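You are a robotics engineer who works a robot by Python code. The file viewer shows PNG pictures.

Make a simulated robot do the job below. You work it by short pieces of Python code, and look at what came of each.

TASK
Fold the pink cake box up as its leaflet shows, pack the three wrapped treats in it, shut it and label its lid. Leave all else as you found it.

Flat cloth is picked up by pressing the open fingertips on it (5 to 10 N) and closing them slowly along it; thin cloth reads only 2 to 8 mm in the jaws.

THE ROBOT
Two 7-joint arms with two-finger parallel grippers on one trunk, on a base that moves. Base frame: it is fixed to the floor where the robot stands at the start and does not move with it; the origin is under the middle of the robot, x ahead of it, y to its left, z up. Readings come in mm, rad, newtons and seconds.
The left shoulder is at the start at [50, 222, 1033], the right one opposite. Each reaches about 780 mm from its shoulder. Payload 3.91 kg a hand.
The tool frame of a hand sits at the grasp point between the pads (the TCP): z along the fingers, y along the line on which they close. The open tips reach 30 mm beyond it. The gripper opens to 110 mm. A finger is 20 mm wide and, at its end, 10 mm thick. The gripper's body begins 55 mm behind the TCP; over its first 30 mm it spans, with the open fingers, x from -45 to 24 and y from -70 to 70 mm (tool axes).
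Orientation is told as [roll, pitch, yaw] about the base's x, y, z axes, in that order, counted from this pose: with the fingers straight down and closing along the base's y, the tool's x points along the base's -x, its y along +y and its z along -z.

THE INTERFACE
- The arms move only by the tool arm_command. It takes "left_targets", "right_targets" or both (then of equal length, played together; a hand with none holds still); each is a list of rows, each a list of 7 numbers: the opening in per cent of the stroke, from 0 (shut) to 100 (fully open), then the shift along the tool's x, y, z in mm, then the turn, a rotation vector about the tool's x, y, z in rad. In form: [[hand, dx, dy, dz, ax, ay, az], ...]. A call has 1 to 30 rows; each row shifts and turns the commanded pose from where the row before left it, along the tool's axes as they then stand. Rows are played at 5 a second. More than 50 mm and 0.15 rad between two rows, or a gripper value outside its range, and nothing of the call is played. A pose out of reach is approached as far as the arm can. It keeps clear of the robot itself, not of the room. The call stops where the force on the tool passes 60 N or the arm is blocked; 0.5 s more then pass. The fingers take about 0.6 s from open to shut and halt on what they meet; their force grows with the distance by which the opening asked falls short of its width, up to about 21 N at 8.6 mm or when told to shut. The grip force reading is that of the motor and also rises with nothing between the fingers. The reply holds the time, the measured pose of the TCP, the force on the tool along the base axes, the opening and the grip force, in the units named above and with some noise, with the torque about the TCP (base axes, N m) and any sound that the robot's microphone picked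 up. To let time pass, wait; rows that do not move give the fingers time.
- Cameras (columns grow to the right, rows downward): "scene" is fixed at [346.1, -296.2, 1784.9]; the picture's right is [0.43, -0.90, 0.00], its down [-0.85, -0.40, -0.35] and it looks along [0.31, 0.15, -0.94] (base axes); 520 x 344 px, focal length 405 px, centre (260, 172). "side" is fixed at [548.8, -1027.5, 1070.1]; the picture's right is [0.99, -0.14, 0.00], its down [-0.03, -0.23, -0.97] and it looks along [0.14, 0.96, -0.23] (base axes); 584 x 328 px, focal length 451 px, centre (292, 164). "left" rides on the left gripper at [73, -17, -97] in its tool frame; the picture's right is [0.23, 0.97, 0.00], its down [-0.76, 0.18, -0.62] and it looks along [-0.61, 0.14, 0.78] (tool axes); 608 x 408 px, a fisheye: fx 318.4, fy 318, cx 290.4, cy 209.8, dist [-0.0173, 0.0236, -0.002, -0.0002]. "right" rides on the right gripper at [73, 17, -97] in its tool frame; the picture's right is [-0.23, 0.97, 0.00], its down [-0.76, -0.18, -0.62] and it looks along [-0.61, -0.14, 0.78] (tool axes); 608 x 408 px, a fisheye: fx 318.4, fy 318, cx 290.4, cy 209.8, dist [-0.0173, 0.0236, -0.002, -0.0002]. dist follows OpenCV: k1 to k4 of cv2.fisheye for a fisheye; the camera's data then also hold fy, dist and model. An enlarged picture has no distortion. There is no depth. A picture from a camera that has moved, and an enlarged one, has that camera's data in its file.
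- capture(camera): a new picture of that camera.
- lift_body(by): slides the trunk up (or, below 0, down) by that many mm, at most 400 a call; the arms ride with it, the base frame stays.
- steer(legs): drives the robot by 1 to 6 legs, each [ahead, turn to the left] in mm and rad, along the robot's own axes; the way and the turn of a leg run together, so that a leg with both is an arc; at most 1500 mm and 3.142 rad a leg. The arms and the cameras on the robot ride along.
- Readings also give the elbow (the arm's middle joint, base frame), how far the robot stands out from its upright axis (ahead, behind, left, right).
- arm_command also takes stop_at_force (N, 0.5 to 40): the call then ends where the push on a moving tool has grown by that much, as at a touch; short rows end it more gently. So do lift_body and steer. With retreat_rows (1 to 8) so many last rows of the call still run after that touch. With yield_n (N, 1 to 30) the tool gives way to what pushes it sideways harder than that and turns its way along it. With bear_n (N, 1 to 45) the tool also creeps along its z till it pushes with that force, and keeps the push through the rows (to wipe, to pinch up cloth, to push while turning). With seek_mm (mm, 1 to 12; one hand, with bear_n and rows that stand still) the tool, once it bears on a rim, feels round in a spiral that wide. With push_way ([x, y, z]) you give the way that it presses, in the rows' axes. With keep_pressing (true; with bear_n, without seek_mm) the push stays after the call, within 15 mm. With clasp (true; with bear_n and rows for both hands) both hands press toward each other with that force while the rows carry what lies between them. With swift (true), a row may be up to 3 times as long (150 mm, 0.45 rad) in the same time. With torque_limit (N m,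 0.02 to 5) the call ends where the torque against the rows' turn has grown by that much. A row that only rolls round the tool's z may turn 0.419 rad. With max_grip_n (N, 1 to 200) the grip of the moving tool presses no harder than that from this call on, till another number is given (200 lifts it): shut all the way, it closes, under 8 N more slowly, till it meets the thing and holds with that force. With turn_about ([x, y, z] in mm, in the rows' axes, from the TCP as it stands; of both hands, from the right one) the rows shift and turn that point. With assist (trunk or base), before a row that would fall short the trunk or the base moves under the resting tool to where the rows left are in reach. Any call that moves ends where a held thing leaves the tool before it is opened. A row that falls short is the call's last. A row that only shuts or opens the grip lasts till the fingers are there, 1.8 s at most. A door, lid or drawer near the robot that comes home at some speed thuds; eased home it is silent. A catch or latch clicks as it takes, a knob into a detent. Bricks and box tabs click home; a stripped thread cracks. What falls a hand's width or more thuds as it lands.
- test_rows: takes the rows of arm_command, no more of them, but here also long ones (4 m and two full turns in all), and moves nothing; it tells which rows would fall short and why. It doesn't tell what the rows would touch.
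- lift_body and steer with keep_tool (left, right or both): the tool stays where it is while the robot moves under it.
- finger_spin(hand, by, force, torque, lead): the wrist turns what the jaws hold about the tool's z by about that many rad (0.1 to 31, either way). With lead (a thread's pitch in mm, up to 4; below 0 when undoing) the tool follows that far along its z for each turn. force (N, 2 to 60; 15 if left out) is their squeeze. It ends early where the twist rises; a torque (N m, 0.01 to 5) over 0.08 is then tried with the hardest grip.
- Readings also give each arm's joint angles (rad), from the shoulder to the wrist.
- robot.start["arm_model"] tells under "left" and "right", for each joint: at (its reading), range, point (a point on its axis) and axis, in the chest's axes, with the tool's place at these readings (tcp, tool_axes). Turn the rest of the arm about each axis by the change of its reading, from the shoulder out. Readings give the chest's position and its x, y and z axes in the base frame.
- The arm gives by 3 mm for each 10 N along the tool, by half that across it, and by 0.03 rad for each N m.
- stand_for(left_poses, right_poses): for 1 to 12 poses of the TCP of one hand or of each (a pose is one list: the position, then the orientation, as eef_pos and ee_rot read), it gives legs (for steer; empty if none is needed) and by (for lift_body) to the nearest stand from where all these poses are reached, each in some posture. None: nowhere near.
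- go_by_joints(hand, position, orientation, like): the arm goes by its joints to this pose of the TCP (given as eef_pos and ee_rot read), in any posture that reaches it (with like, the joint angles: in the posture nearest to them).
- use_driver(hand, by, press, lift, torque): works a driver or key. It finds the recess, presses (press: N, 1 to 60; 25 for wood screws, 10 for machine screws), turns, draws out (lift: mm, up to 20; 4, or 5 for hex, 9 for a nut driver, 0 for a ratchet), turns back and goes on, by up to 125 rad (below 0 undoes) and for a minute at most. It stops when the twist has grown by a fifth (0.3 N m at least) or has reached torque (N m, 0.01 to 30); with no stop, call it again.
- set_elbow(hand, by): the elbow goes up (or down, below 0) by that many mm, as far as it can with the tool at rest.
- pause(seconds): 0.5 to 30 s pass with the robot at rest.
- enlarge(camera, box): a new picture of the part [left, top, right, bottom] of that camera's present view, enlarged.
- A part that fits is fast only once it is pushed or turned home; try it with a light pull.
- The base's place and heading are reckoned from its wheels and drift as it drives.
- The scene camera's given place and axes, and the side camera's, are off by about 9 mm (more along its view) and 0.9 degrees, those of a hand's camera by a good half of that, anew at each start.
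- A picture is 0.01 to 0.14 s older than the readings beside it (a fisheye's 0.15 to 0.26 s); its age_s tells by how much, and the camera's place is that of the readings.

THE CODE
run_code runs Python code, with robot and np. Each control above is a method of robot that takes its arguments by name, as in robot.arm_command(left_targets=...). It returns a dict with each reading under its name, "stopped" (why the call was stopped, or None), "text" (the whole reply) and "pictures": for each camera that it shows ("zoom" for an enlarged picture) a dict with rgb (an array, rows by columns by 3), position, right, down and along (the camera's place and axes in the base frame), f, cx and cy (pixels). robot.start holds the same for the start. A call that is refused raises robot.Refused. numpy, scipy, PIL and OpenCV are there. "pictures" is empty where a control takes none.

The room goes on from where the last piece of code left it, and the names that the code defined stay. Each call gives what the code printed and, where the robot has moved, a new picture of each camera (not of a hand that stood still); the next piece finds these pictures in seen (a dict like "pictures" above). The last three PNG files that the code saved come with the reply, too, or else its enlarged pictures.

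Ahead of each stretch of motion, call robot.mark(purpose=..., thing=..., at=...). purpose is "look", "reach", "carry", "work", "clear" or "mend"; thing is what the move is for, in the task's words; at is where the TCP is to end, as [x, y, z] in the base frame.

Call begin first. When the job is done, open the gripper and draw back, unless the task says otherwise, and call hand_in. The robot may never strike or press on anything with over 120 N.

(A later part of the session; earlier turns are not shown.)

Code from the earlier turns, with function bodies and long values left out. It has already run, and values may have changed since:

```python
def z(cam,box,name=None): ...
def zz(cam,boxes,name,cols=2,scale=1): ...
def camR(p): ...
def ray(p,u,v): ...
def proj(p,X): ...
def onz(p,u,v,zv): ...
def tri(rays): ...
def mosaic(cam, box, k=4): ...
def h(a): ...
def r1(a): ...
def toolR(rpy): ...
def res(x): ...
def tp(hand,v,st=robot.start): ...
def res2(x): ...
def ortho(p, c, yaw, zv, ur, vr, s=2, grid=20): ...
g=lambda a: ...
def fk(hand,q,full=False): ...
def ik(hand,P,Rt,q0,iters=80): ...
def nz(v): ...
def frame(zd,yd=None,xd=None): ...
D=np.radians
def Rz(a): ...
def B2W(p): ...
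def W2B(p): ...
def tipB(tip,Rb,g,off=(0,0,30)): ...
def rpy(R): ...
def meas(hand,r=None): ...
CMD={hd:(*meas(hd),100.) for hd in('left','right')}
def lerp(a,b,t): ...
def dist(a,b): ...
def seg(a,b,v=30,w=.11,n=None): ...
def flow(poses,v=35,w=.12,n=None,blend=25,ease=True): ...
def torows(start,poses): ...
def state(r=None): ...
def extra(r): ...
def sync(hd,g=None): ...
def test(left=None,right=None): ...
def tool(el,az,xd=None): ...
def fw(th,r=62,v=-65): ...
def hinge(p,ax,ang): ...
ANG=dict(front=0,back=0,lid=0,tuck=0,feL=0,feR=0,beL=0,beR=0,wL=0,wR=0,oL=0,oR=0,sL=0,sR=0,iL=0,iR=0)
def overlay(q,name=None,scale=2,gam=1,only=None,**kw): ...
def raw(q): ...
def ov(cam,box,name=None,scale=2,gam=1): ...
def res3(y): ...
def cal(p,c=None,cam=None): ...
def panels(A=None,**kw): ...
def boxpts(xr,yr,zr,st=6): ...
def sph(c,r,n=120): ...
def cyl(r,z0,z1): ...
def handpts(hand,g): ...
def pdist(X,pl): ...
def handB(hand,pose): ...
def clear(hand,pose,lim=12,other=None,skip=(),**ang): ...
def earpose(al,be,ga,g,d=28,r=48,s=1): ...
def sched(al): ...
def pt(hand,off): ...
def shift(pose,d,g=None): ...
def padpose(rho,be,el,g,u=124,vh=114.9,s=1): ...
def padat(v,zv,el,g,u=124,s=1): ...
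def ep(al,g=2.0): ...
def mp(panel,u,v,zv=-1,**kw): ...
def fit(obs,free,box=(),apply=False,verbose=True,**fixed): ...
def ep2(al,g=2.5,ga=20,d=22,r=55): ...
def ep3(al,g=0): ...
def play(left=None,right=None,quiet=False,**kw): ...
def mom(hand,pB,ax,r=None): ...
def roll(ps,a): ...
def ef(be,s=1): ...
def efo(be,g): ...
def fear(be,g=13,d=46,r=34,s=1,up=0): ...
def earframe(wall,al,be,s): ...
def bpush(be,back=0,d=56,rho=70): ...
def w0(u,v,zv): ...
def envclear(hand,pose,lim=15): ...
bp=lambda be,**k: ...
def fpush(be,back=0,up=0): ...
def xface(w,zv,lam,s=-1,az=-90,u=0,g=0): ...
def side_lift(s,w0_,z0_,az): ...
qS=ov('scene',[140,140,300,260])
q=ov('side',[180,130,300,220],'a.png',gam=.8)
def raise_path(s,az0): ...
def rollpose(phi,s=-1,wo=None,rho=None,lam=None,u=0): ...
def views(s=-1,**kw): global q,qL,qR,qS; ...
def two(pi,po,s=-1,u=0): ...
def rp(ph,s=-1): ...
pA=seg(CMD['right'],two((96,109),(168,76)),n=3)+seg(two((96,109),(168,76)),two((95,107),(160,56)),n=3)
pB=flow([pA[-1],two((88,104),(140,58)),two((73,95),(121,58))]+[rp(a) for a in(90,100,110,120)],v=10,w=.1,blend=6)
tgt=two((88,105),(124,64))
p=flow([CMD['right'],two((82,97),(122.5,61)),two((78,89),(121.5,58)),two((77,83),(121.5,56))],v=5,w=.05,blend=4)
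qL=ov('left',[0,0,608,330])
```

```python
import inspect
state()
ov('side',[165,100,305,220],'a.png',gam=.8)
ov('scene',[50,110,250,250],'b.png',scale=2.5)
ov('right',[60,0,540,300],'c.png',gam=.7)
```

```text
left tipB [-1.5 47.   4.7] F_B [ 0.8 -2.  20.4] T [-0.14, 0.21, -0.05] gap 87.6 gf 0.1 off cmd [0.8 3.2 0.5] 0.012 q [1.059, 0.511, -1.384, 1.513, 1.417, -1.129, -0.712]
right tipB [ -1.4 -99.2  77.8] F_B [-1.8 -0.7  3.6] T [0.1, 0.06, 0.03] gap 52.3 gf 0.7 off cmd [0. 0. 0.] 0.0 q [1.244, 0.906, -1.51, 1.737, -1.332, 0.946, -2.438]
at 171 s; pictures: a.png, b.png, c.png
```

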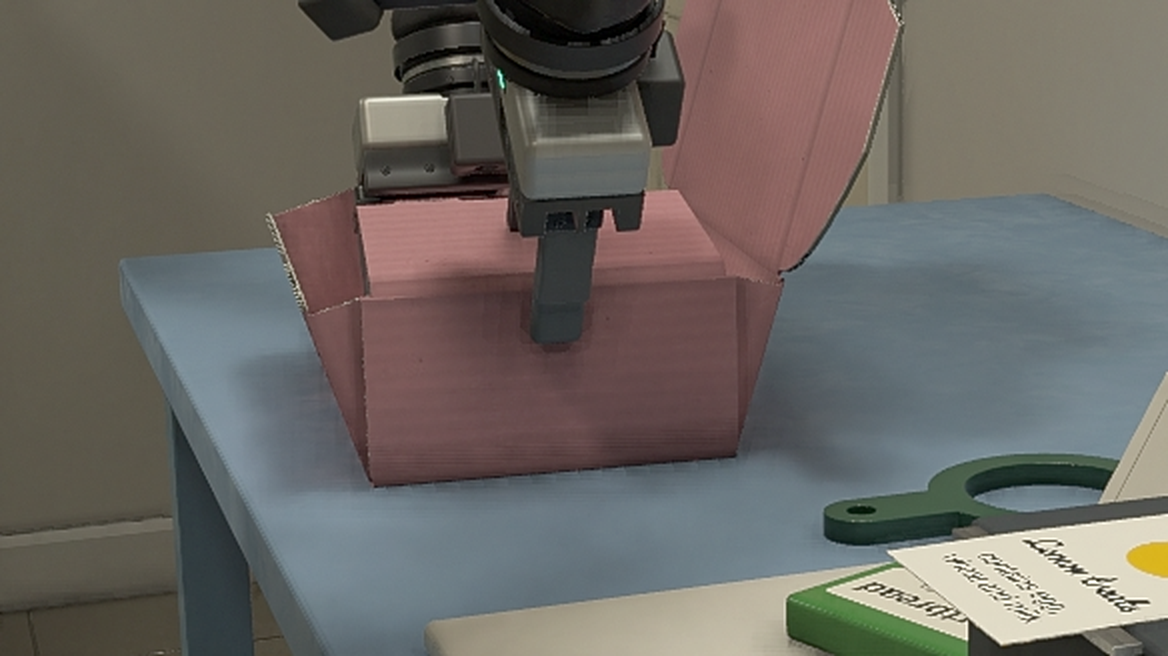

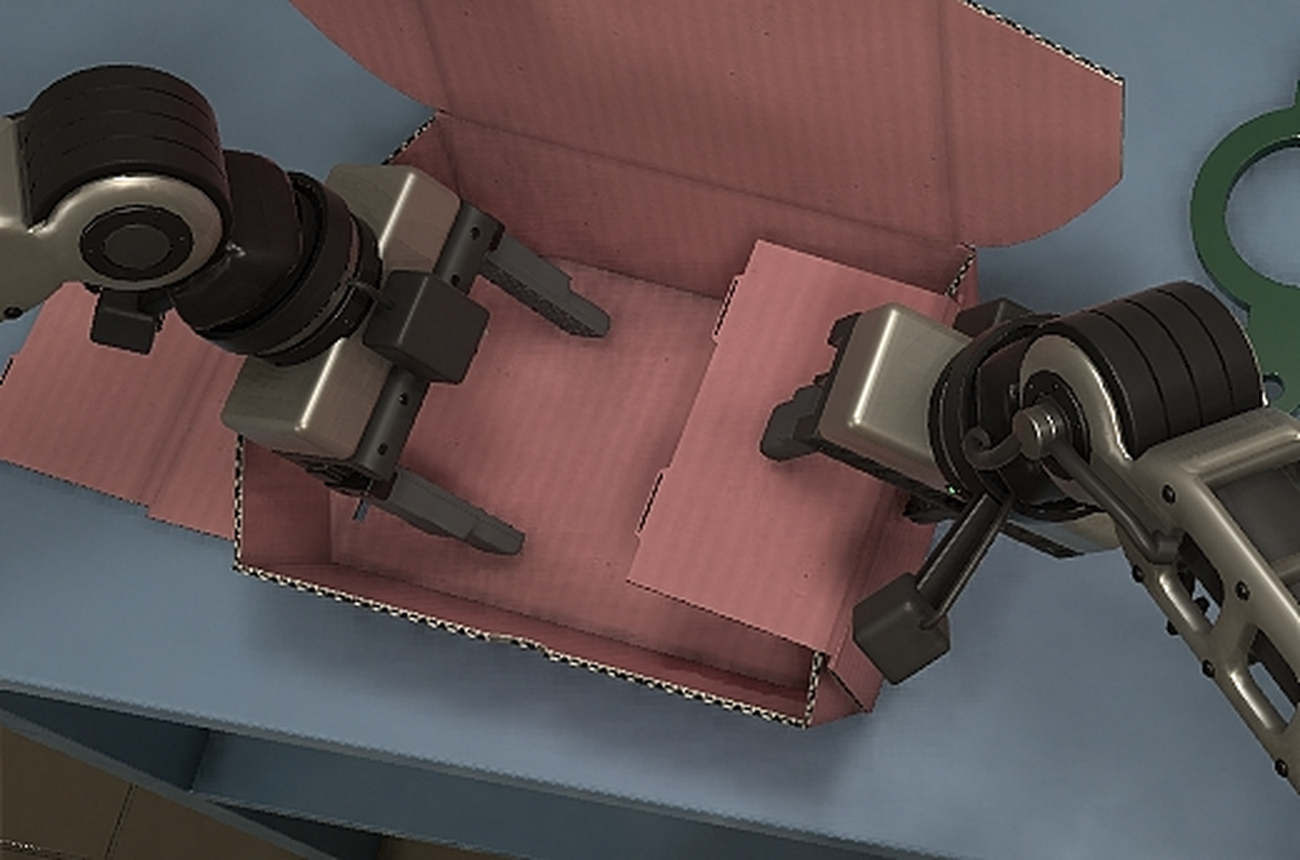

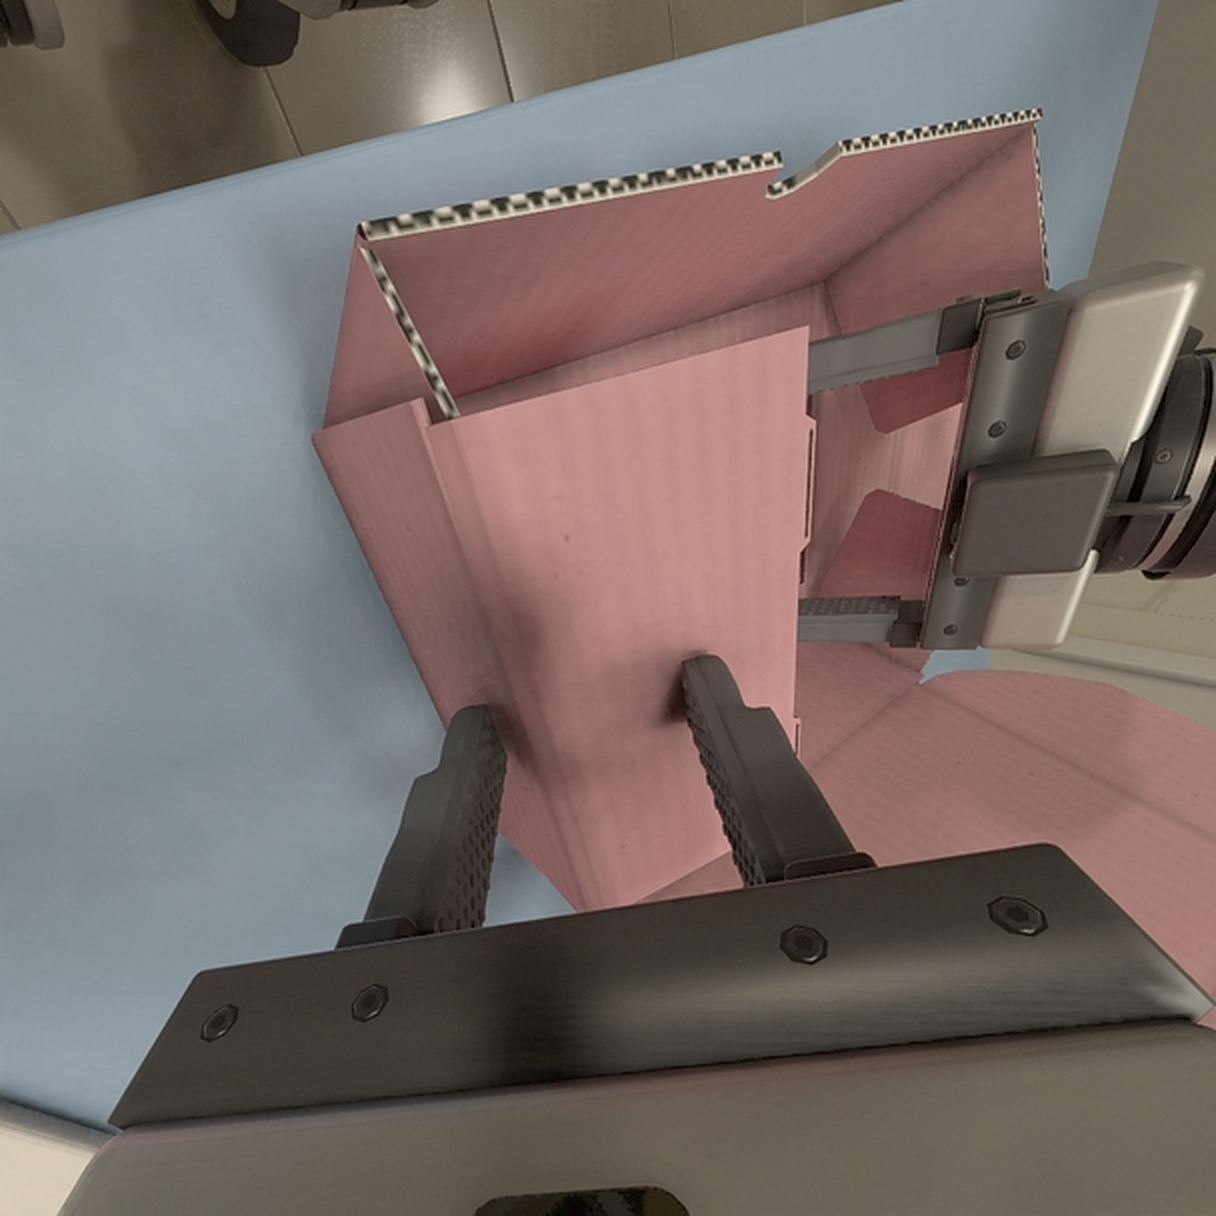

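```python
ANG.update(sR=39,iR=39,oR=89)
for e,pts in(('feL',[(-153,115.5),(-150,163),(-137,187.5)]),('beL',[(153,115.5),(150,163),(137,187.5)])):
    for w in (None,80,88):
        kw={} if w is None else dict(front=w,back=w)
        print(e,w,[mp(e,a,b,**kw).round(1).tolist() for a,b in pts])
a0=CMD['left']
w1=tipB((-1,72,62),tool(68,-90),84)
w2=tipB((0,100,100),tool(78,-90),92)
w3=tipB((0,124,100),tool(90,-90),100)
path=flow([a0,w1,w2,w3],v=30)
for p in path: print(W2B(p[0]+30*p[1][:,2]).round(0),round(p[2]),clear('left',p,12,other=CMD['right']),envclear('left',p,15))
test(left=path)
```

```text
feL None [[-98.7, 114.9, 71.3], [-53.8, 125.6, 81.9], [-27.3, 131.0, 76.5]]
feL 80 [[-89.7, 114.9, 73.5], [-43.9, 125.6, 78.5], [-18.2, 131.0, 69.9]]
feL 88 [[-79.3, 114.9, 74.6], [-33.1, 125.6, 73.2], [-8.9, 131.0, 61.1]]
beL None [[100.6, 114.9, 70.7], [56.4, 127.2, 82.4], [29.9, 133.5, 77.6]]
beL 80 [[89.7, 114.9, 73.5], [44.3, 127.2, 78.5], [18.8, 133.5, 69.8]]
beL 88 [[79.3, 114.9, 74.6], [33.5, 127.2, 73.2], [9.5, 133.5, 61.1]]
[-2. 49. 16.] 81  
[-2. 61. 41.] 83  
[-1. 74. 64.] 85  
[-0. 90. 87.] 89  
[ -0. 105.  99.] 94  
[  0. 118. 100.] 98  
[  0. 124. 100.] 100  
left 7 every row is in reach
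at 171 s; pictures: scene, side
```

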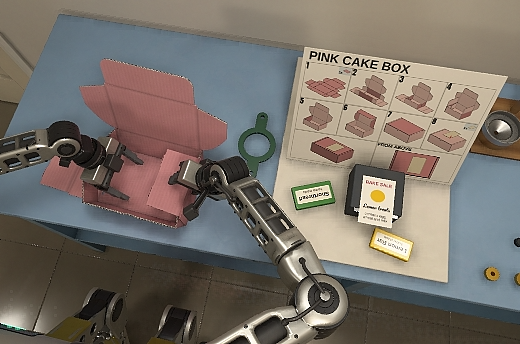

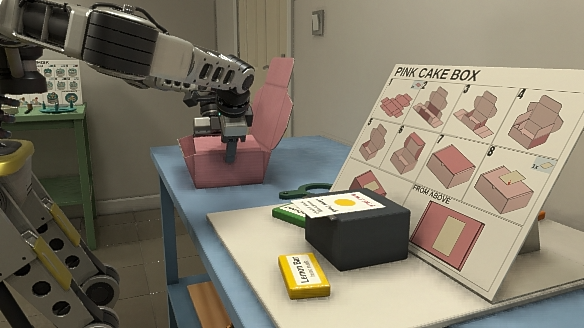

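```python
w1=tipB((-1,72,68),tool(68,-90),84)
w2=tipB((0,100,106),tool(78,-90),92)
w3=tipB((1,124,103),tool(90,-90),100)
robot.mark(purpose='reach',thing='left ears of the cake box',at=[float(x) for x in w3[0]])
r=play(left=flow([CMD['left'],w1,w2,w3],v=30))
sync('left',100)
views(1)
```

```text
left joints allow a turn about the tool's z of: [2.443, -3.665]
left tipB [  0.3 126.5  94.6] F_B [-0.3  0.   0.4] T [0.0, 0.01, -0.02] gap 107.7 gf 0.0 off cmd [-0.6  1.8 -8.4] 0.024 q [1.349, 0.515, -1.447, 1.628, 1.37, -1.62, -0.52]
right tipB [ -0.2 -99.7  76.8] F_B [-0.8 -0.8  4.2] T [0.12, 0.0, 0.02] gap 52.6 gf 0.7 off cmd [ 1.2 -0.5 -1. ] 0.002 q [1.244, 0.908, -1.51, 1.737, -1.333, 0.946, -2.438]
at 173 s; pictures: scene, left, side, a.png, b.png, c.png
```

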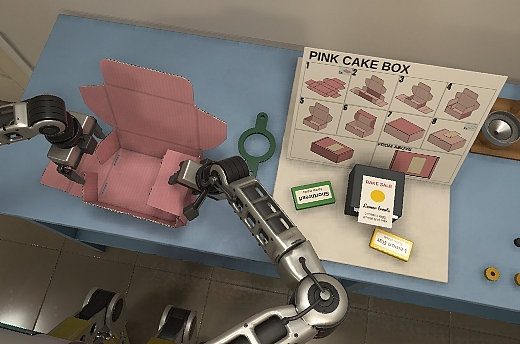

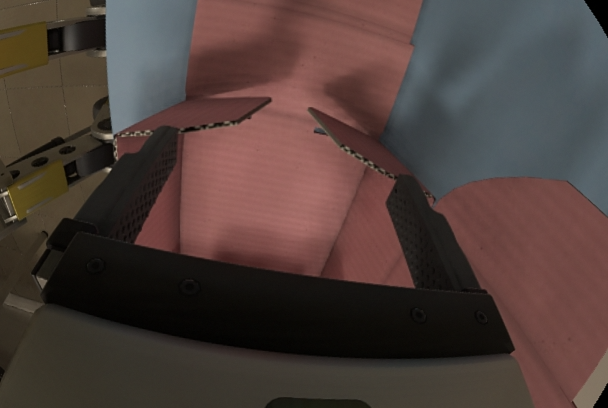

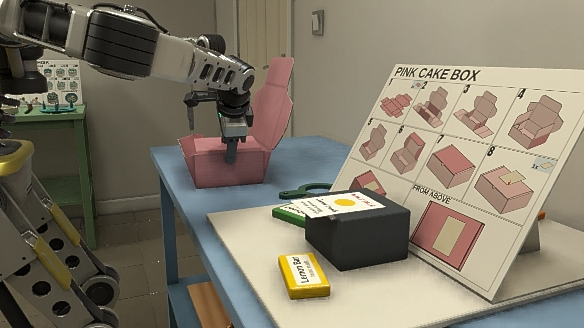

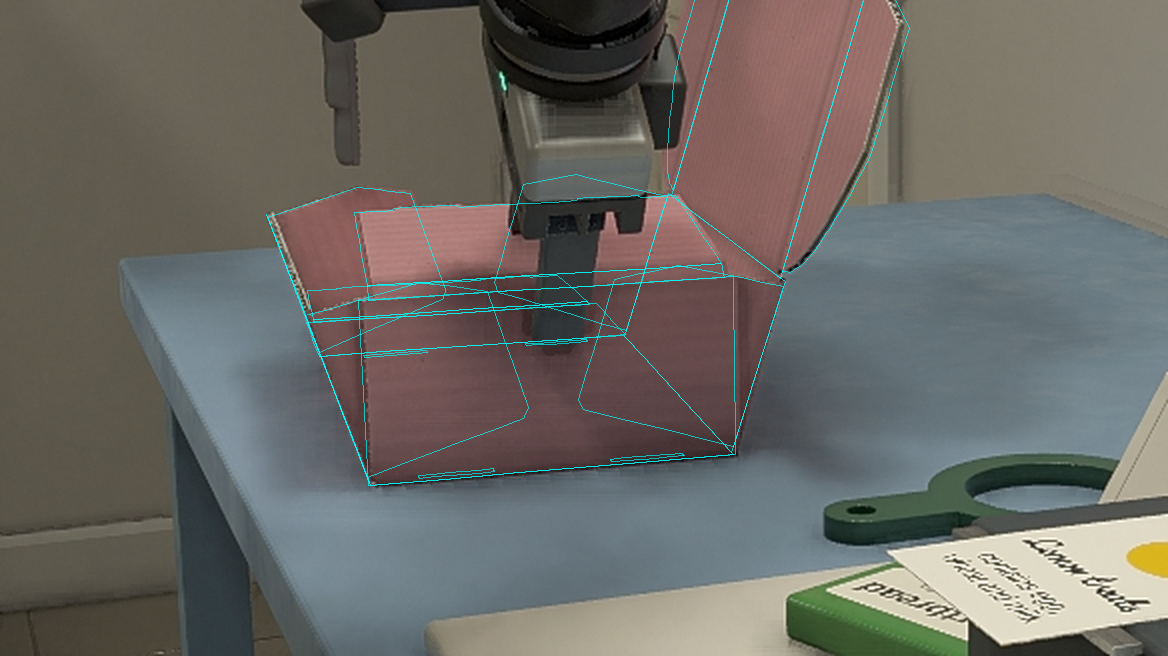

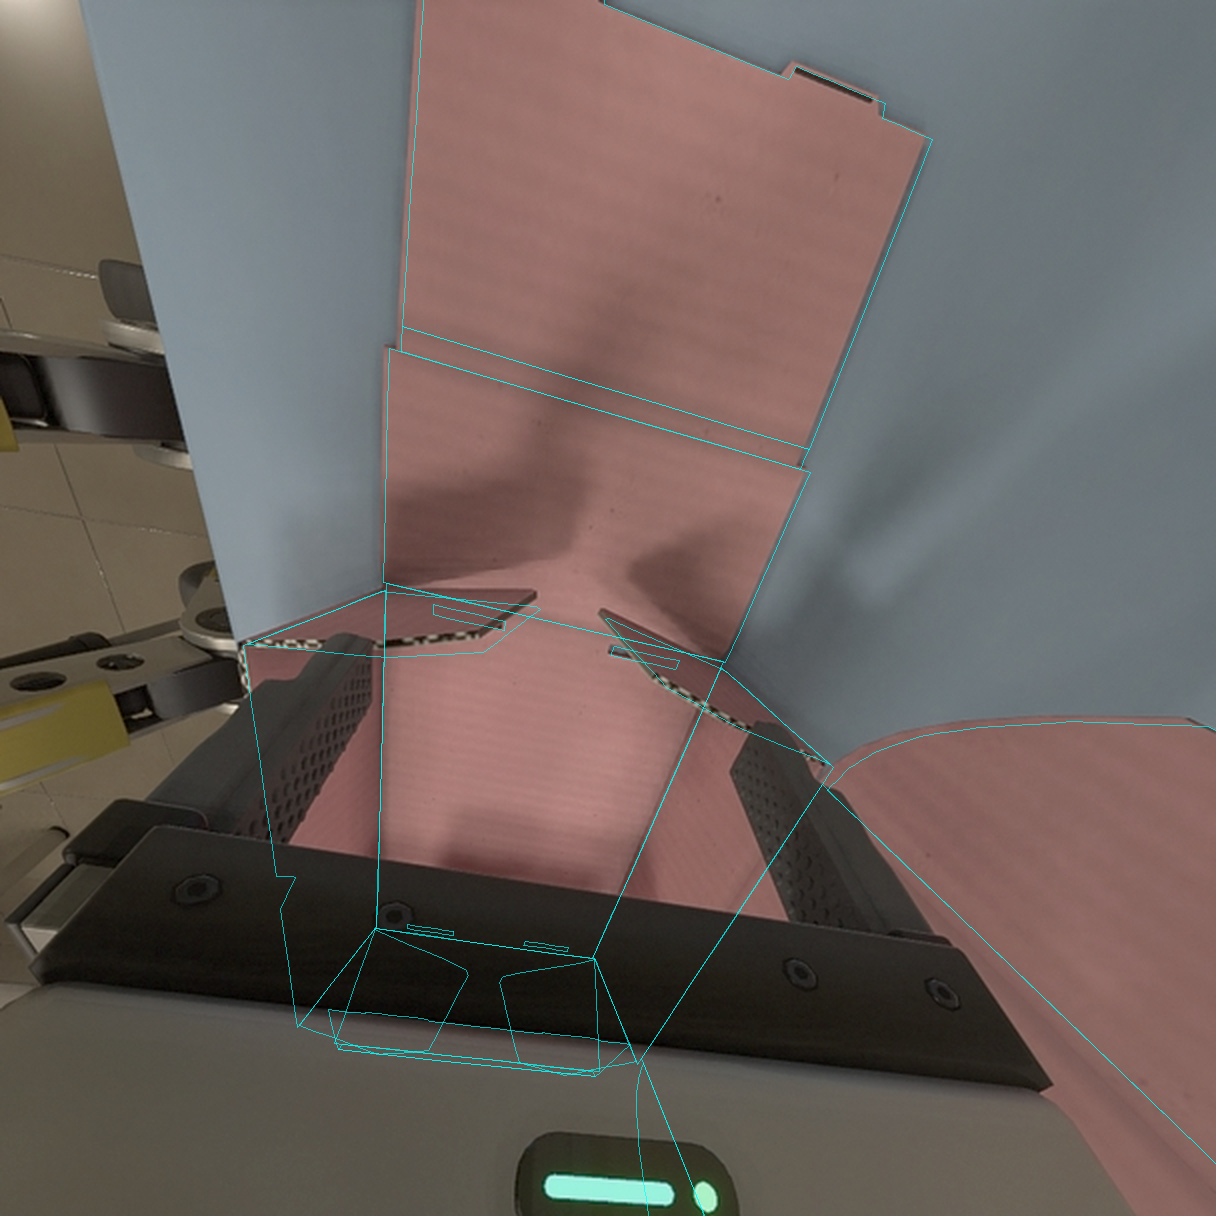

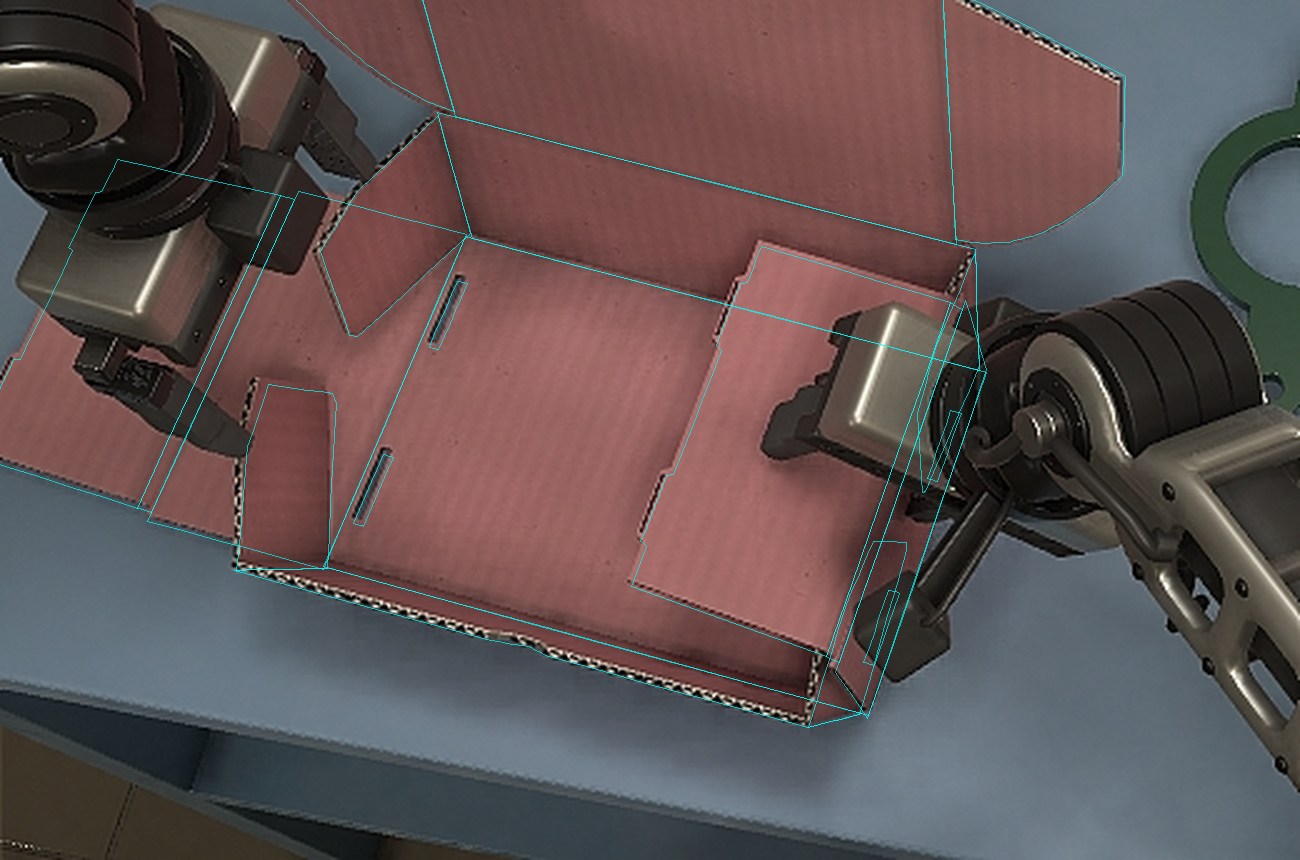

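```python
ANG.update(feL=73.5)
def holdpose(th,pre=4.5,v=126.5,u=0.5):
    c=mp('feL',-150.1,162,front=th)
    return tipB((u,v,c[2]-pre),tool(90,-90),min(100,(2*(-c[0]))/1.1+1.2))
ps=[holdpose(t) for t in (73,75.5,78,80.5,83,85.5,88)]
for p in ps: print(W2B(p[0]+30*p[1][:,2]).round(1),round(p[2],1))
robot.mark(purpose='work',thing='front and back walls of the cake box',at=[float(x) for x in ps[-1][0]])
r=play(left=seg(CMD['left'],ps[0],n=3)+[ps[0]]+ps[1:]+[ps[-1]],stop_at_force=25)
views(1,front=88,back=88)
```

```text
[  0.5 126.5  77. ] 100.0
[  0.5 126.5  76. ] 95.5
[  0.5 126.5  74.9] 89.1
[  0.5 126.5  73.6] 82.8
[  0.5 126.5  72.1] 76.6
[  0.5 126.5  70.5] 70.5
[  0.5 126.5  68.7] 64.5
left joints allow a turn about the tool's z of: [2.443, -3.665]
left tipB [  1.4 126.4  75.9] F_B [ 0.2  1.7 12.6] T [0.02, 0.0, 0.02] gap 69.4 gf 0.0 off cmd [ 0.6 -0.2  7.2] 0.011 q [1.319, 0.527, -1.471, 1.621, 1.344, -1.552, -0.541]
right tipB [ -0.4 -99.2  76.6] F_B [ 0.4 -1.   0.4] T [-0.02, 0.02, 0.01] gap 52.3 gf 0.2 off cmd [ 0.9  0.2 -1.1] 0.006 q [1.243, 0.904, -1.515, 1.735, -1.34, 0.944, -2.435]
at 176 s; pictures: scene, left, side, a.png, b.png, c.png
```

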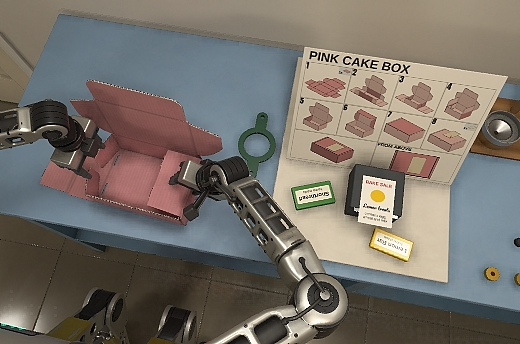

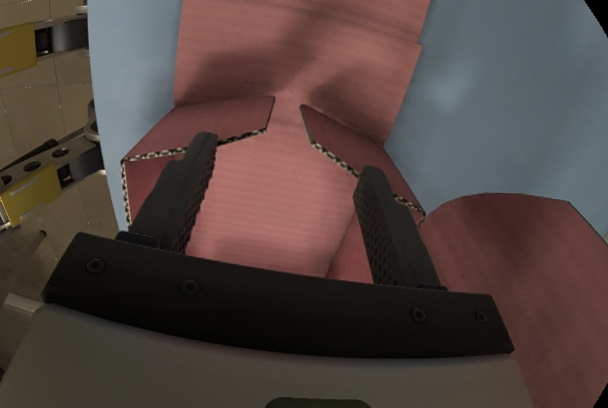

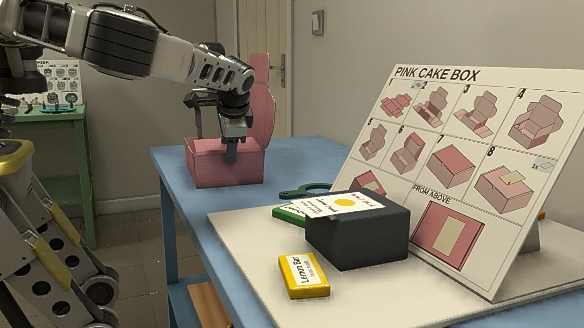

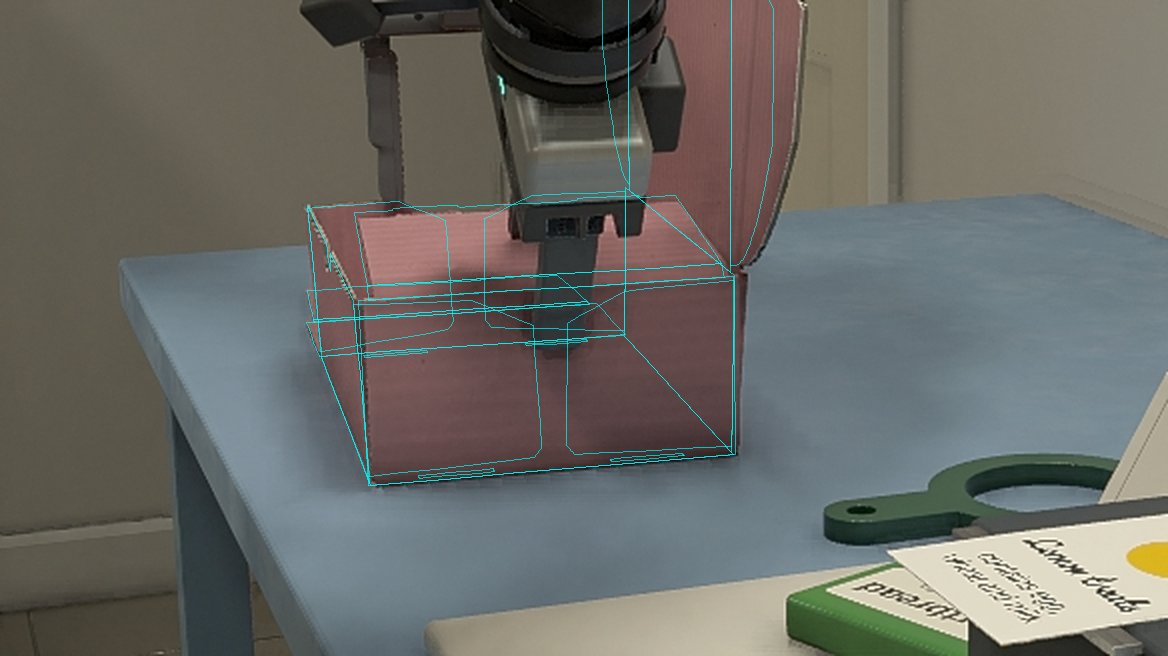

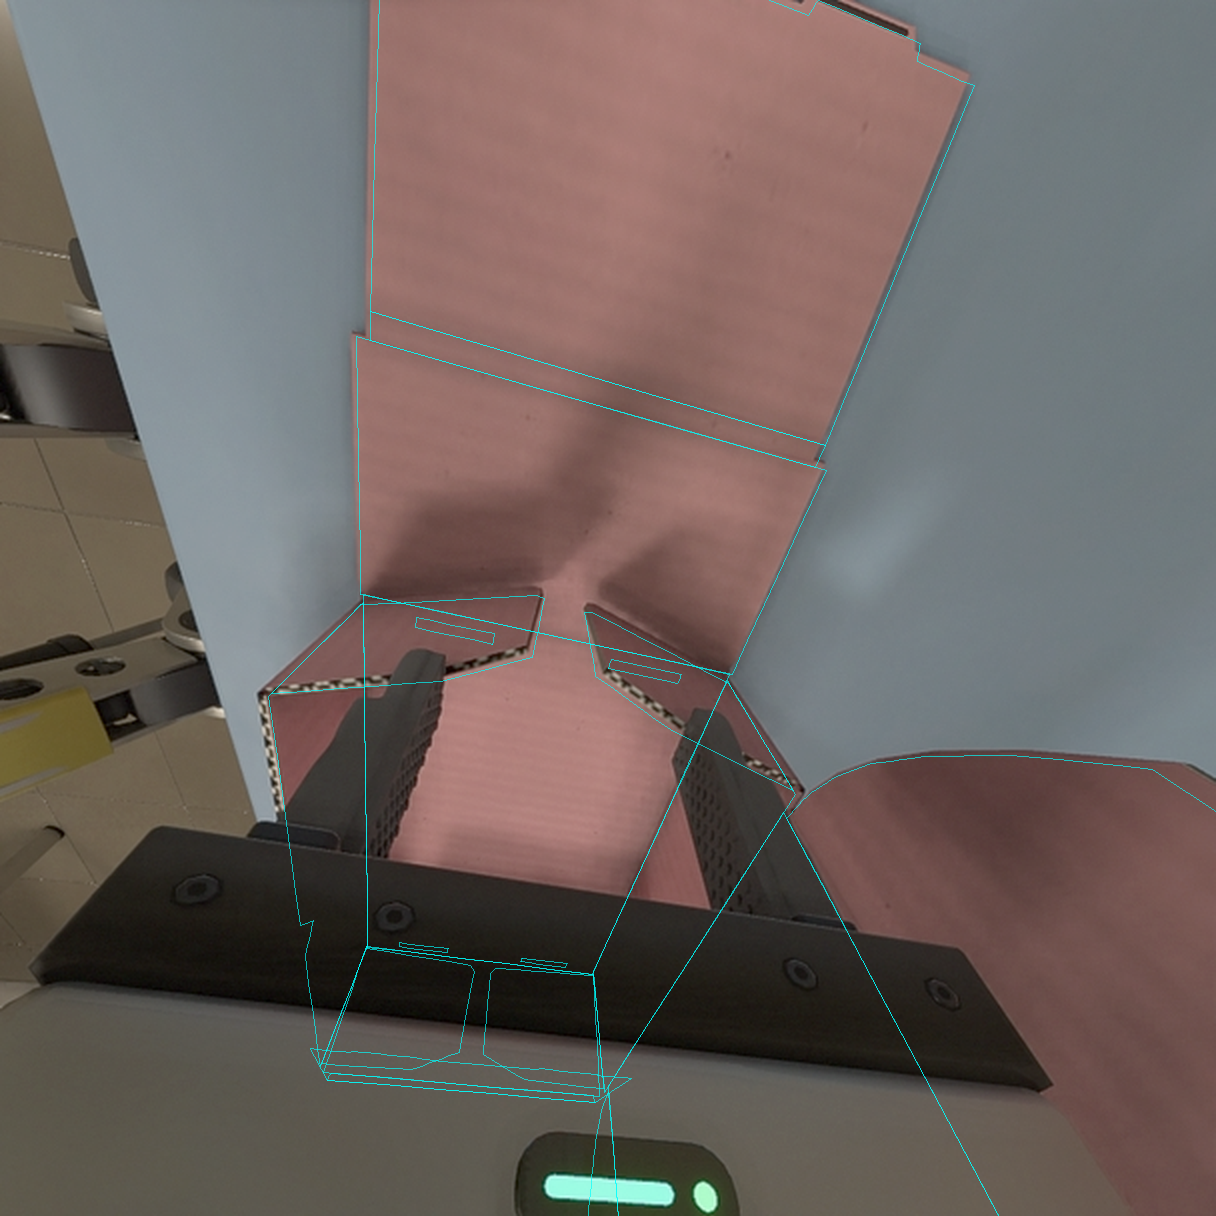

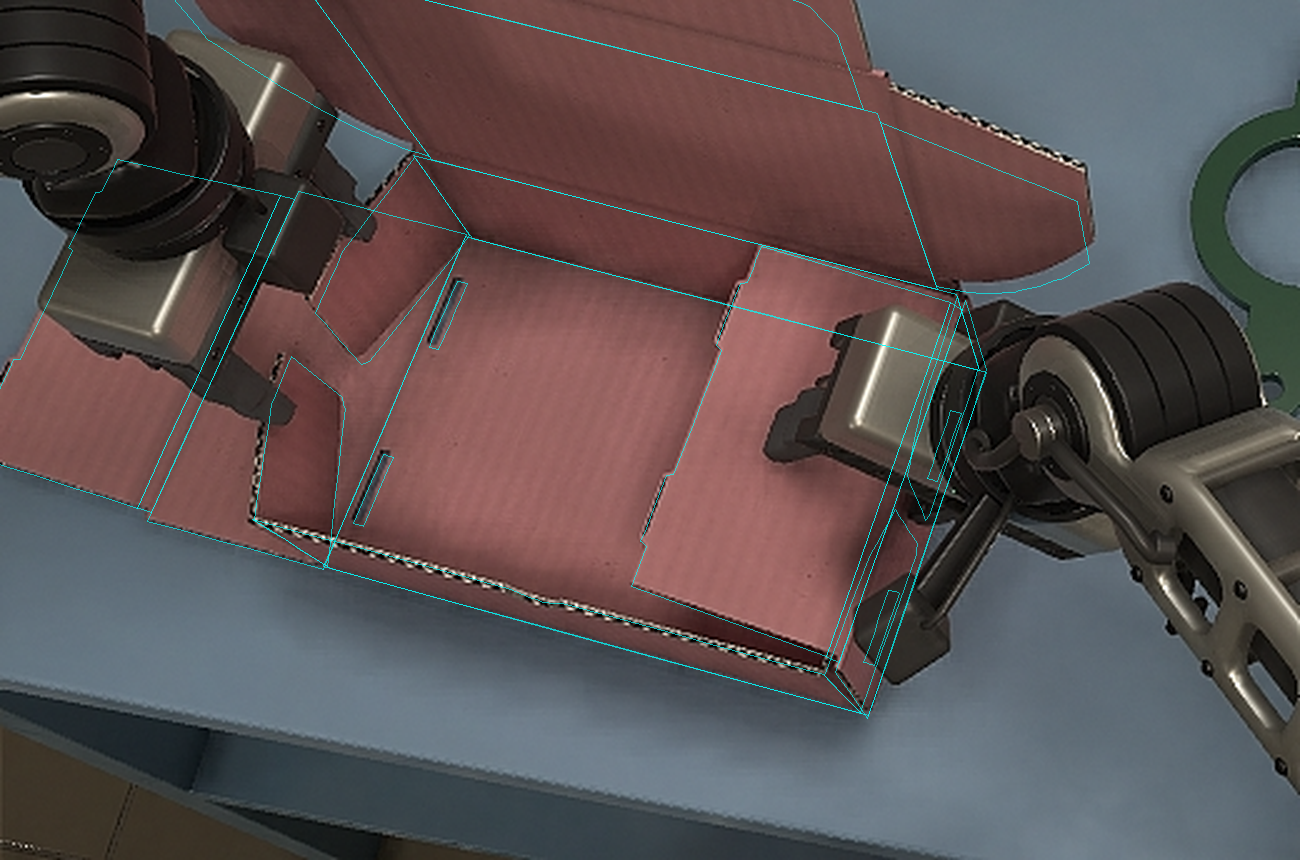

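```python
obs=[(q,(306,206),2,'front',(-154.5,115.5)),(q,(354,300),2,'front',(-154.5,-115.5)),(q,(746,272),2,'back',(155,-115.5)),
(qS,(250,519),2.5,'front',(-154.5,115.5)),(qS,(826,675),2.5,'front',(-154.5,-115.5)),(qS,(412,148),2.5,'back',(155,115.5)),(qS,(959,283),2.5,'back',(155,-115.5)),
(qS,(1085,164),2.5,'wR',(274,-176)),(qS,(757,246),2.5,'iR',(71,-279.5)),(qS,(630,585),2.5,'iR',(-71,-279.5)),(q,(359,218),2,'iR',(-71,-279.5)),(q,(363,299),2,'oR',(-78,-197)),(q,(737,276),2,'oR',(78,-197))]
fit(obs,dict(front=88,back=86,lid=1,iR=40,oR=89),box=())
qR=ov('right',[60,0,540,300],'b.png',gam=.7)
print(pt('right',(0,26,30)),pt('right',(0,-26,30)))
for ph in (80,90,100,110,125,140,155,165,172,177,180):
    p=rp(ph); g=p[2]*1.1
    print(ph,round(g,1),W2B(p[0]+p[1]@[0,g/2,30]).round(1),W2B(p[0]+p[1]@[0,-g/2,30]).round(1),clear('right',p,6,other=CMD['left'],front=87,back=85,oR=90,sR=ph/2,iR=ph/2))
```

```text
{'front': 87.9, 'back': 84.9, 'lid': -1.3, 'iR': 40.0, 'oR': 89.8} res mm [ 0.7 -0.3 -0.3  0.5 -0.6  1.6  1.1  0.2 -0.9  0.1  2.3 -0.8  0.4  1.   1.8  0.3  0.6  0.7 -0.6  0.7 -2.  -0.3 -1.9  0.5 -1.8  0.1]
[ -0.478 -78.115  91.861] [  -0.249 -120.224   61.353]
80 58.4 [ -0.  -70.5  90.8] [  -0.  -120.5   60.8] f+/iR 0, f-/feR 3, f-/beR 3, f-/oR 1
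90 60.1 [ -0.  -69.   82.9] [  -0.  -120.5   52. ] f+/iR 0, f-/feR 3, f-/beR 3, f-/oR 1
100 59.2 [  0.  -68.4  74.8] [   0.  -120.4   46.5] f+/iR 0, f-/feR 3, f-/beR 3, f-/oR 1
110 56.8 [  0.  -69.3  66.6] [   0.  -120.4   41.7] f+/iR 0, f-/feR 3, f-/beR 3, f-/oR 1
125 50.2 [ -0.  -73.4  54.7] [  -0.  -120.3   36.9] f+/iR 0, f-/feR 3, f-/beR 3, f-/oR 1
140 41.2 [  0.  -80.5  44.2] [   0.  -120.2   33.2] f+/iR 0, f-/feR 3, f-/beR 3, f-/oR 1
155 30.4 [ -0.  -90.1  35.5] [  -0.  -120.1   30.4] f+/iR 0, f-/feR 3, f-/beR 3, f-/oR 1
165 22.4 [  0.  -97.7  30.9] [   0.  -120.    28.8] f+/iR 0, f-/feR 3, f-/beR 3, f-/oR 1, f-/sR 5
172 16.4 [  -0.  -103.5   28.4] [  -0.  -119.9   27.8] f+/sR 5, f+/iR -0, f-/feR 3, f-/beR 3, f-/oR 1, f-/sR 3
177 11.8 [  -0.  -107.9   27.1] [   0.  -119.7   26.9] f+/sR 2, f+/iR -0, f-/feR 2, f-/beR 2, f-/oR 1, f-/sR 2
180 8.9 [   0.  -110.6   26.5] [   0.  -119.5   26.5] f+/feR 4, f+/beR 4, f+/sR 1, f+/iR -0, f-/feR 2, f-/beR 2, f-/oR 0, f-/sR 2
at 176 s; pictures: b.png
```

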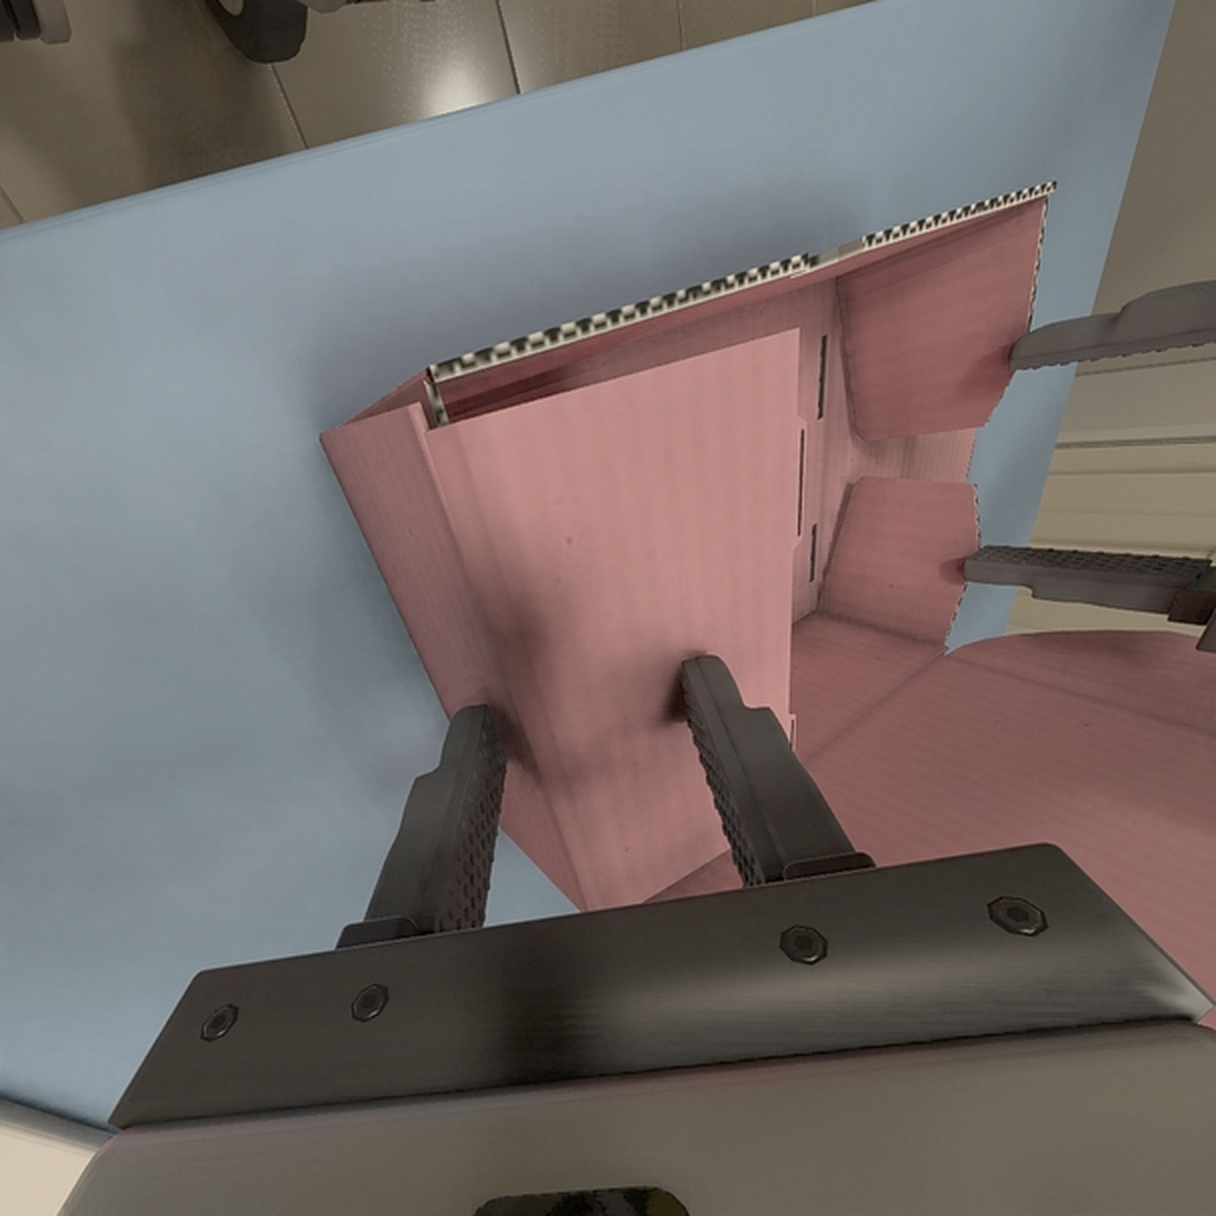

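```python
ANG.update(front=87.9,back=85,lid=-1,oR=90)
def rp2(ph,gap=None,lam=None,s=-1,rho=None,wo=120.5,u=0):
    f=D(ph); rho=np.interp(ph,[80,140,180],[38.5,40,46]) if rho is None else rho
    c=np.array([115,78.5])+rho*np.array([-np.sin(f),np.cos(f)])+4.4*np.array([np.cos(f),np.sin(f)])
    if gap is not None: l=np.arccos(min(1,(wo-c[0])/gap))
    else: l=D(lam); gap=(wo-c[0])/np.cos(l)
    return two(c,c+gap*np.array([np.cos(l),-np.sin(l)]),s=s,u=u)
ps=[rp2(88,52.3),rp2(98,52.3),rp2(108,52.3),rp2(118,lam=32),rp2(127,lam=28),rp2(136,lam=23),rp2(144,lam=18),rp2(152,lam=13),rp2(160,lam=8)]
g0=CMD['right'][2]; ps=[(p[0],p[1],g0) if i<3 else p for i,p in enumerate(ps)]
a=CMD['right']
for p in ps:
    g=p[2]*1.1; print(round(g,1),W2B(p[0]+p[1]@[0,g/2,30]).round(1),W2B(p[0]+p[1]@[0,-g/2,30]).round(1),np.round(dist(a,p),3)); a=p
robot.mark(purpose='work',thing='right inner wall of the cake box',at=[float(x) for x in ps[-1][0]])
r=play(right=ps,stop_at_force=12)
views(-1,sR=80,iR=80)
```

```text
52.1 [  0.  -76.6  84.2] [   0.  -120.4   56.1] [7.138 0.062]
52.1 [ -0.  -75.9  77.4] [  -0.  -120.4   50.3] [5.978 0.024]
52.1 [  0.  -76.5  70.5] [   0.  -120.4   42.6] [7.651 0.02 ]
50.0 [ -0.  -78.1  63.9] [  -0.  -120.5   37.4] [5.846 0.008]
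45.1 [ -0.  -80.7  58.1] [  -0.  -120.5   37. ] [2.092 0.07 ]
39.5 [ -0.  -84.1  52.9] [  -0.  -120.5   37.4] [1.436 0.087]
34.6 [  0.  -87.6  48.2] [  -0.  -120.5   37.5] [1.509 0.087]
29.8 [ -0.  -91.5  43.7] [  -0.  -120.5   37. ] [1.965 0.087]
24.6 [ -0.  -96.2  39.6] [  -0.  -120.5   36.2] [1.96  0.087]
right joints allow a turn about the tool's z of: [5.061, -0.873]
left tipB [  2.6 128.3  74.5] F_B [ 0.5  1.4 12.1] T [0.06, 0.02, -0.05] gap 69.5 gf 0.1 off cmd [1.8 1.7 5.8] 0.011 q [1.319, 0.527, -1.471, 1.62, 1.344, -1.552, -0.541]
right tipB [   1.8 -108.3   38.6] F_B [0.1 2.5 0.8] T [0.1, 0.01, 0.04] gap 24.0 gf 1.0 off cmd [1.6 0.3 0.7] 0.008 q [1.388, 0.658, -1.698, 1.681, -1.684, 1.232, -2.054]
at 178 s; pictures: scene, right, side, a.png, b.png, c.png
```

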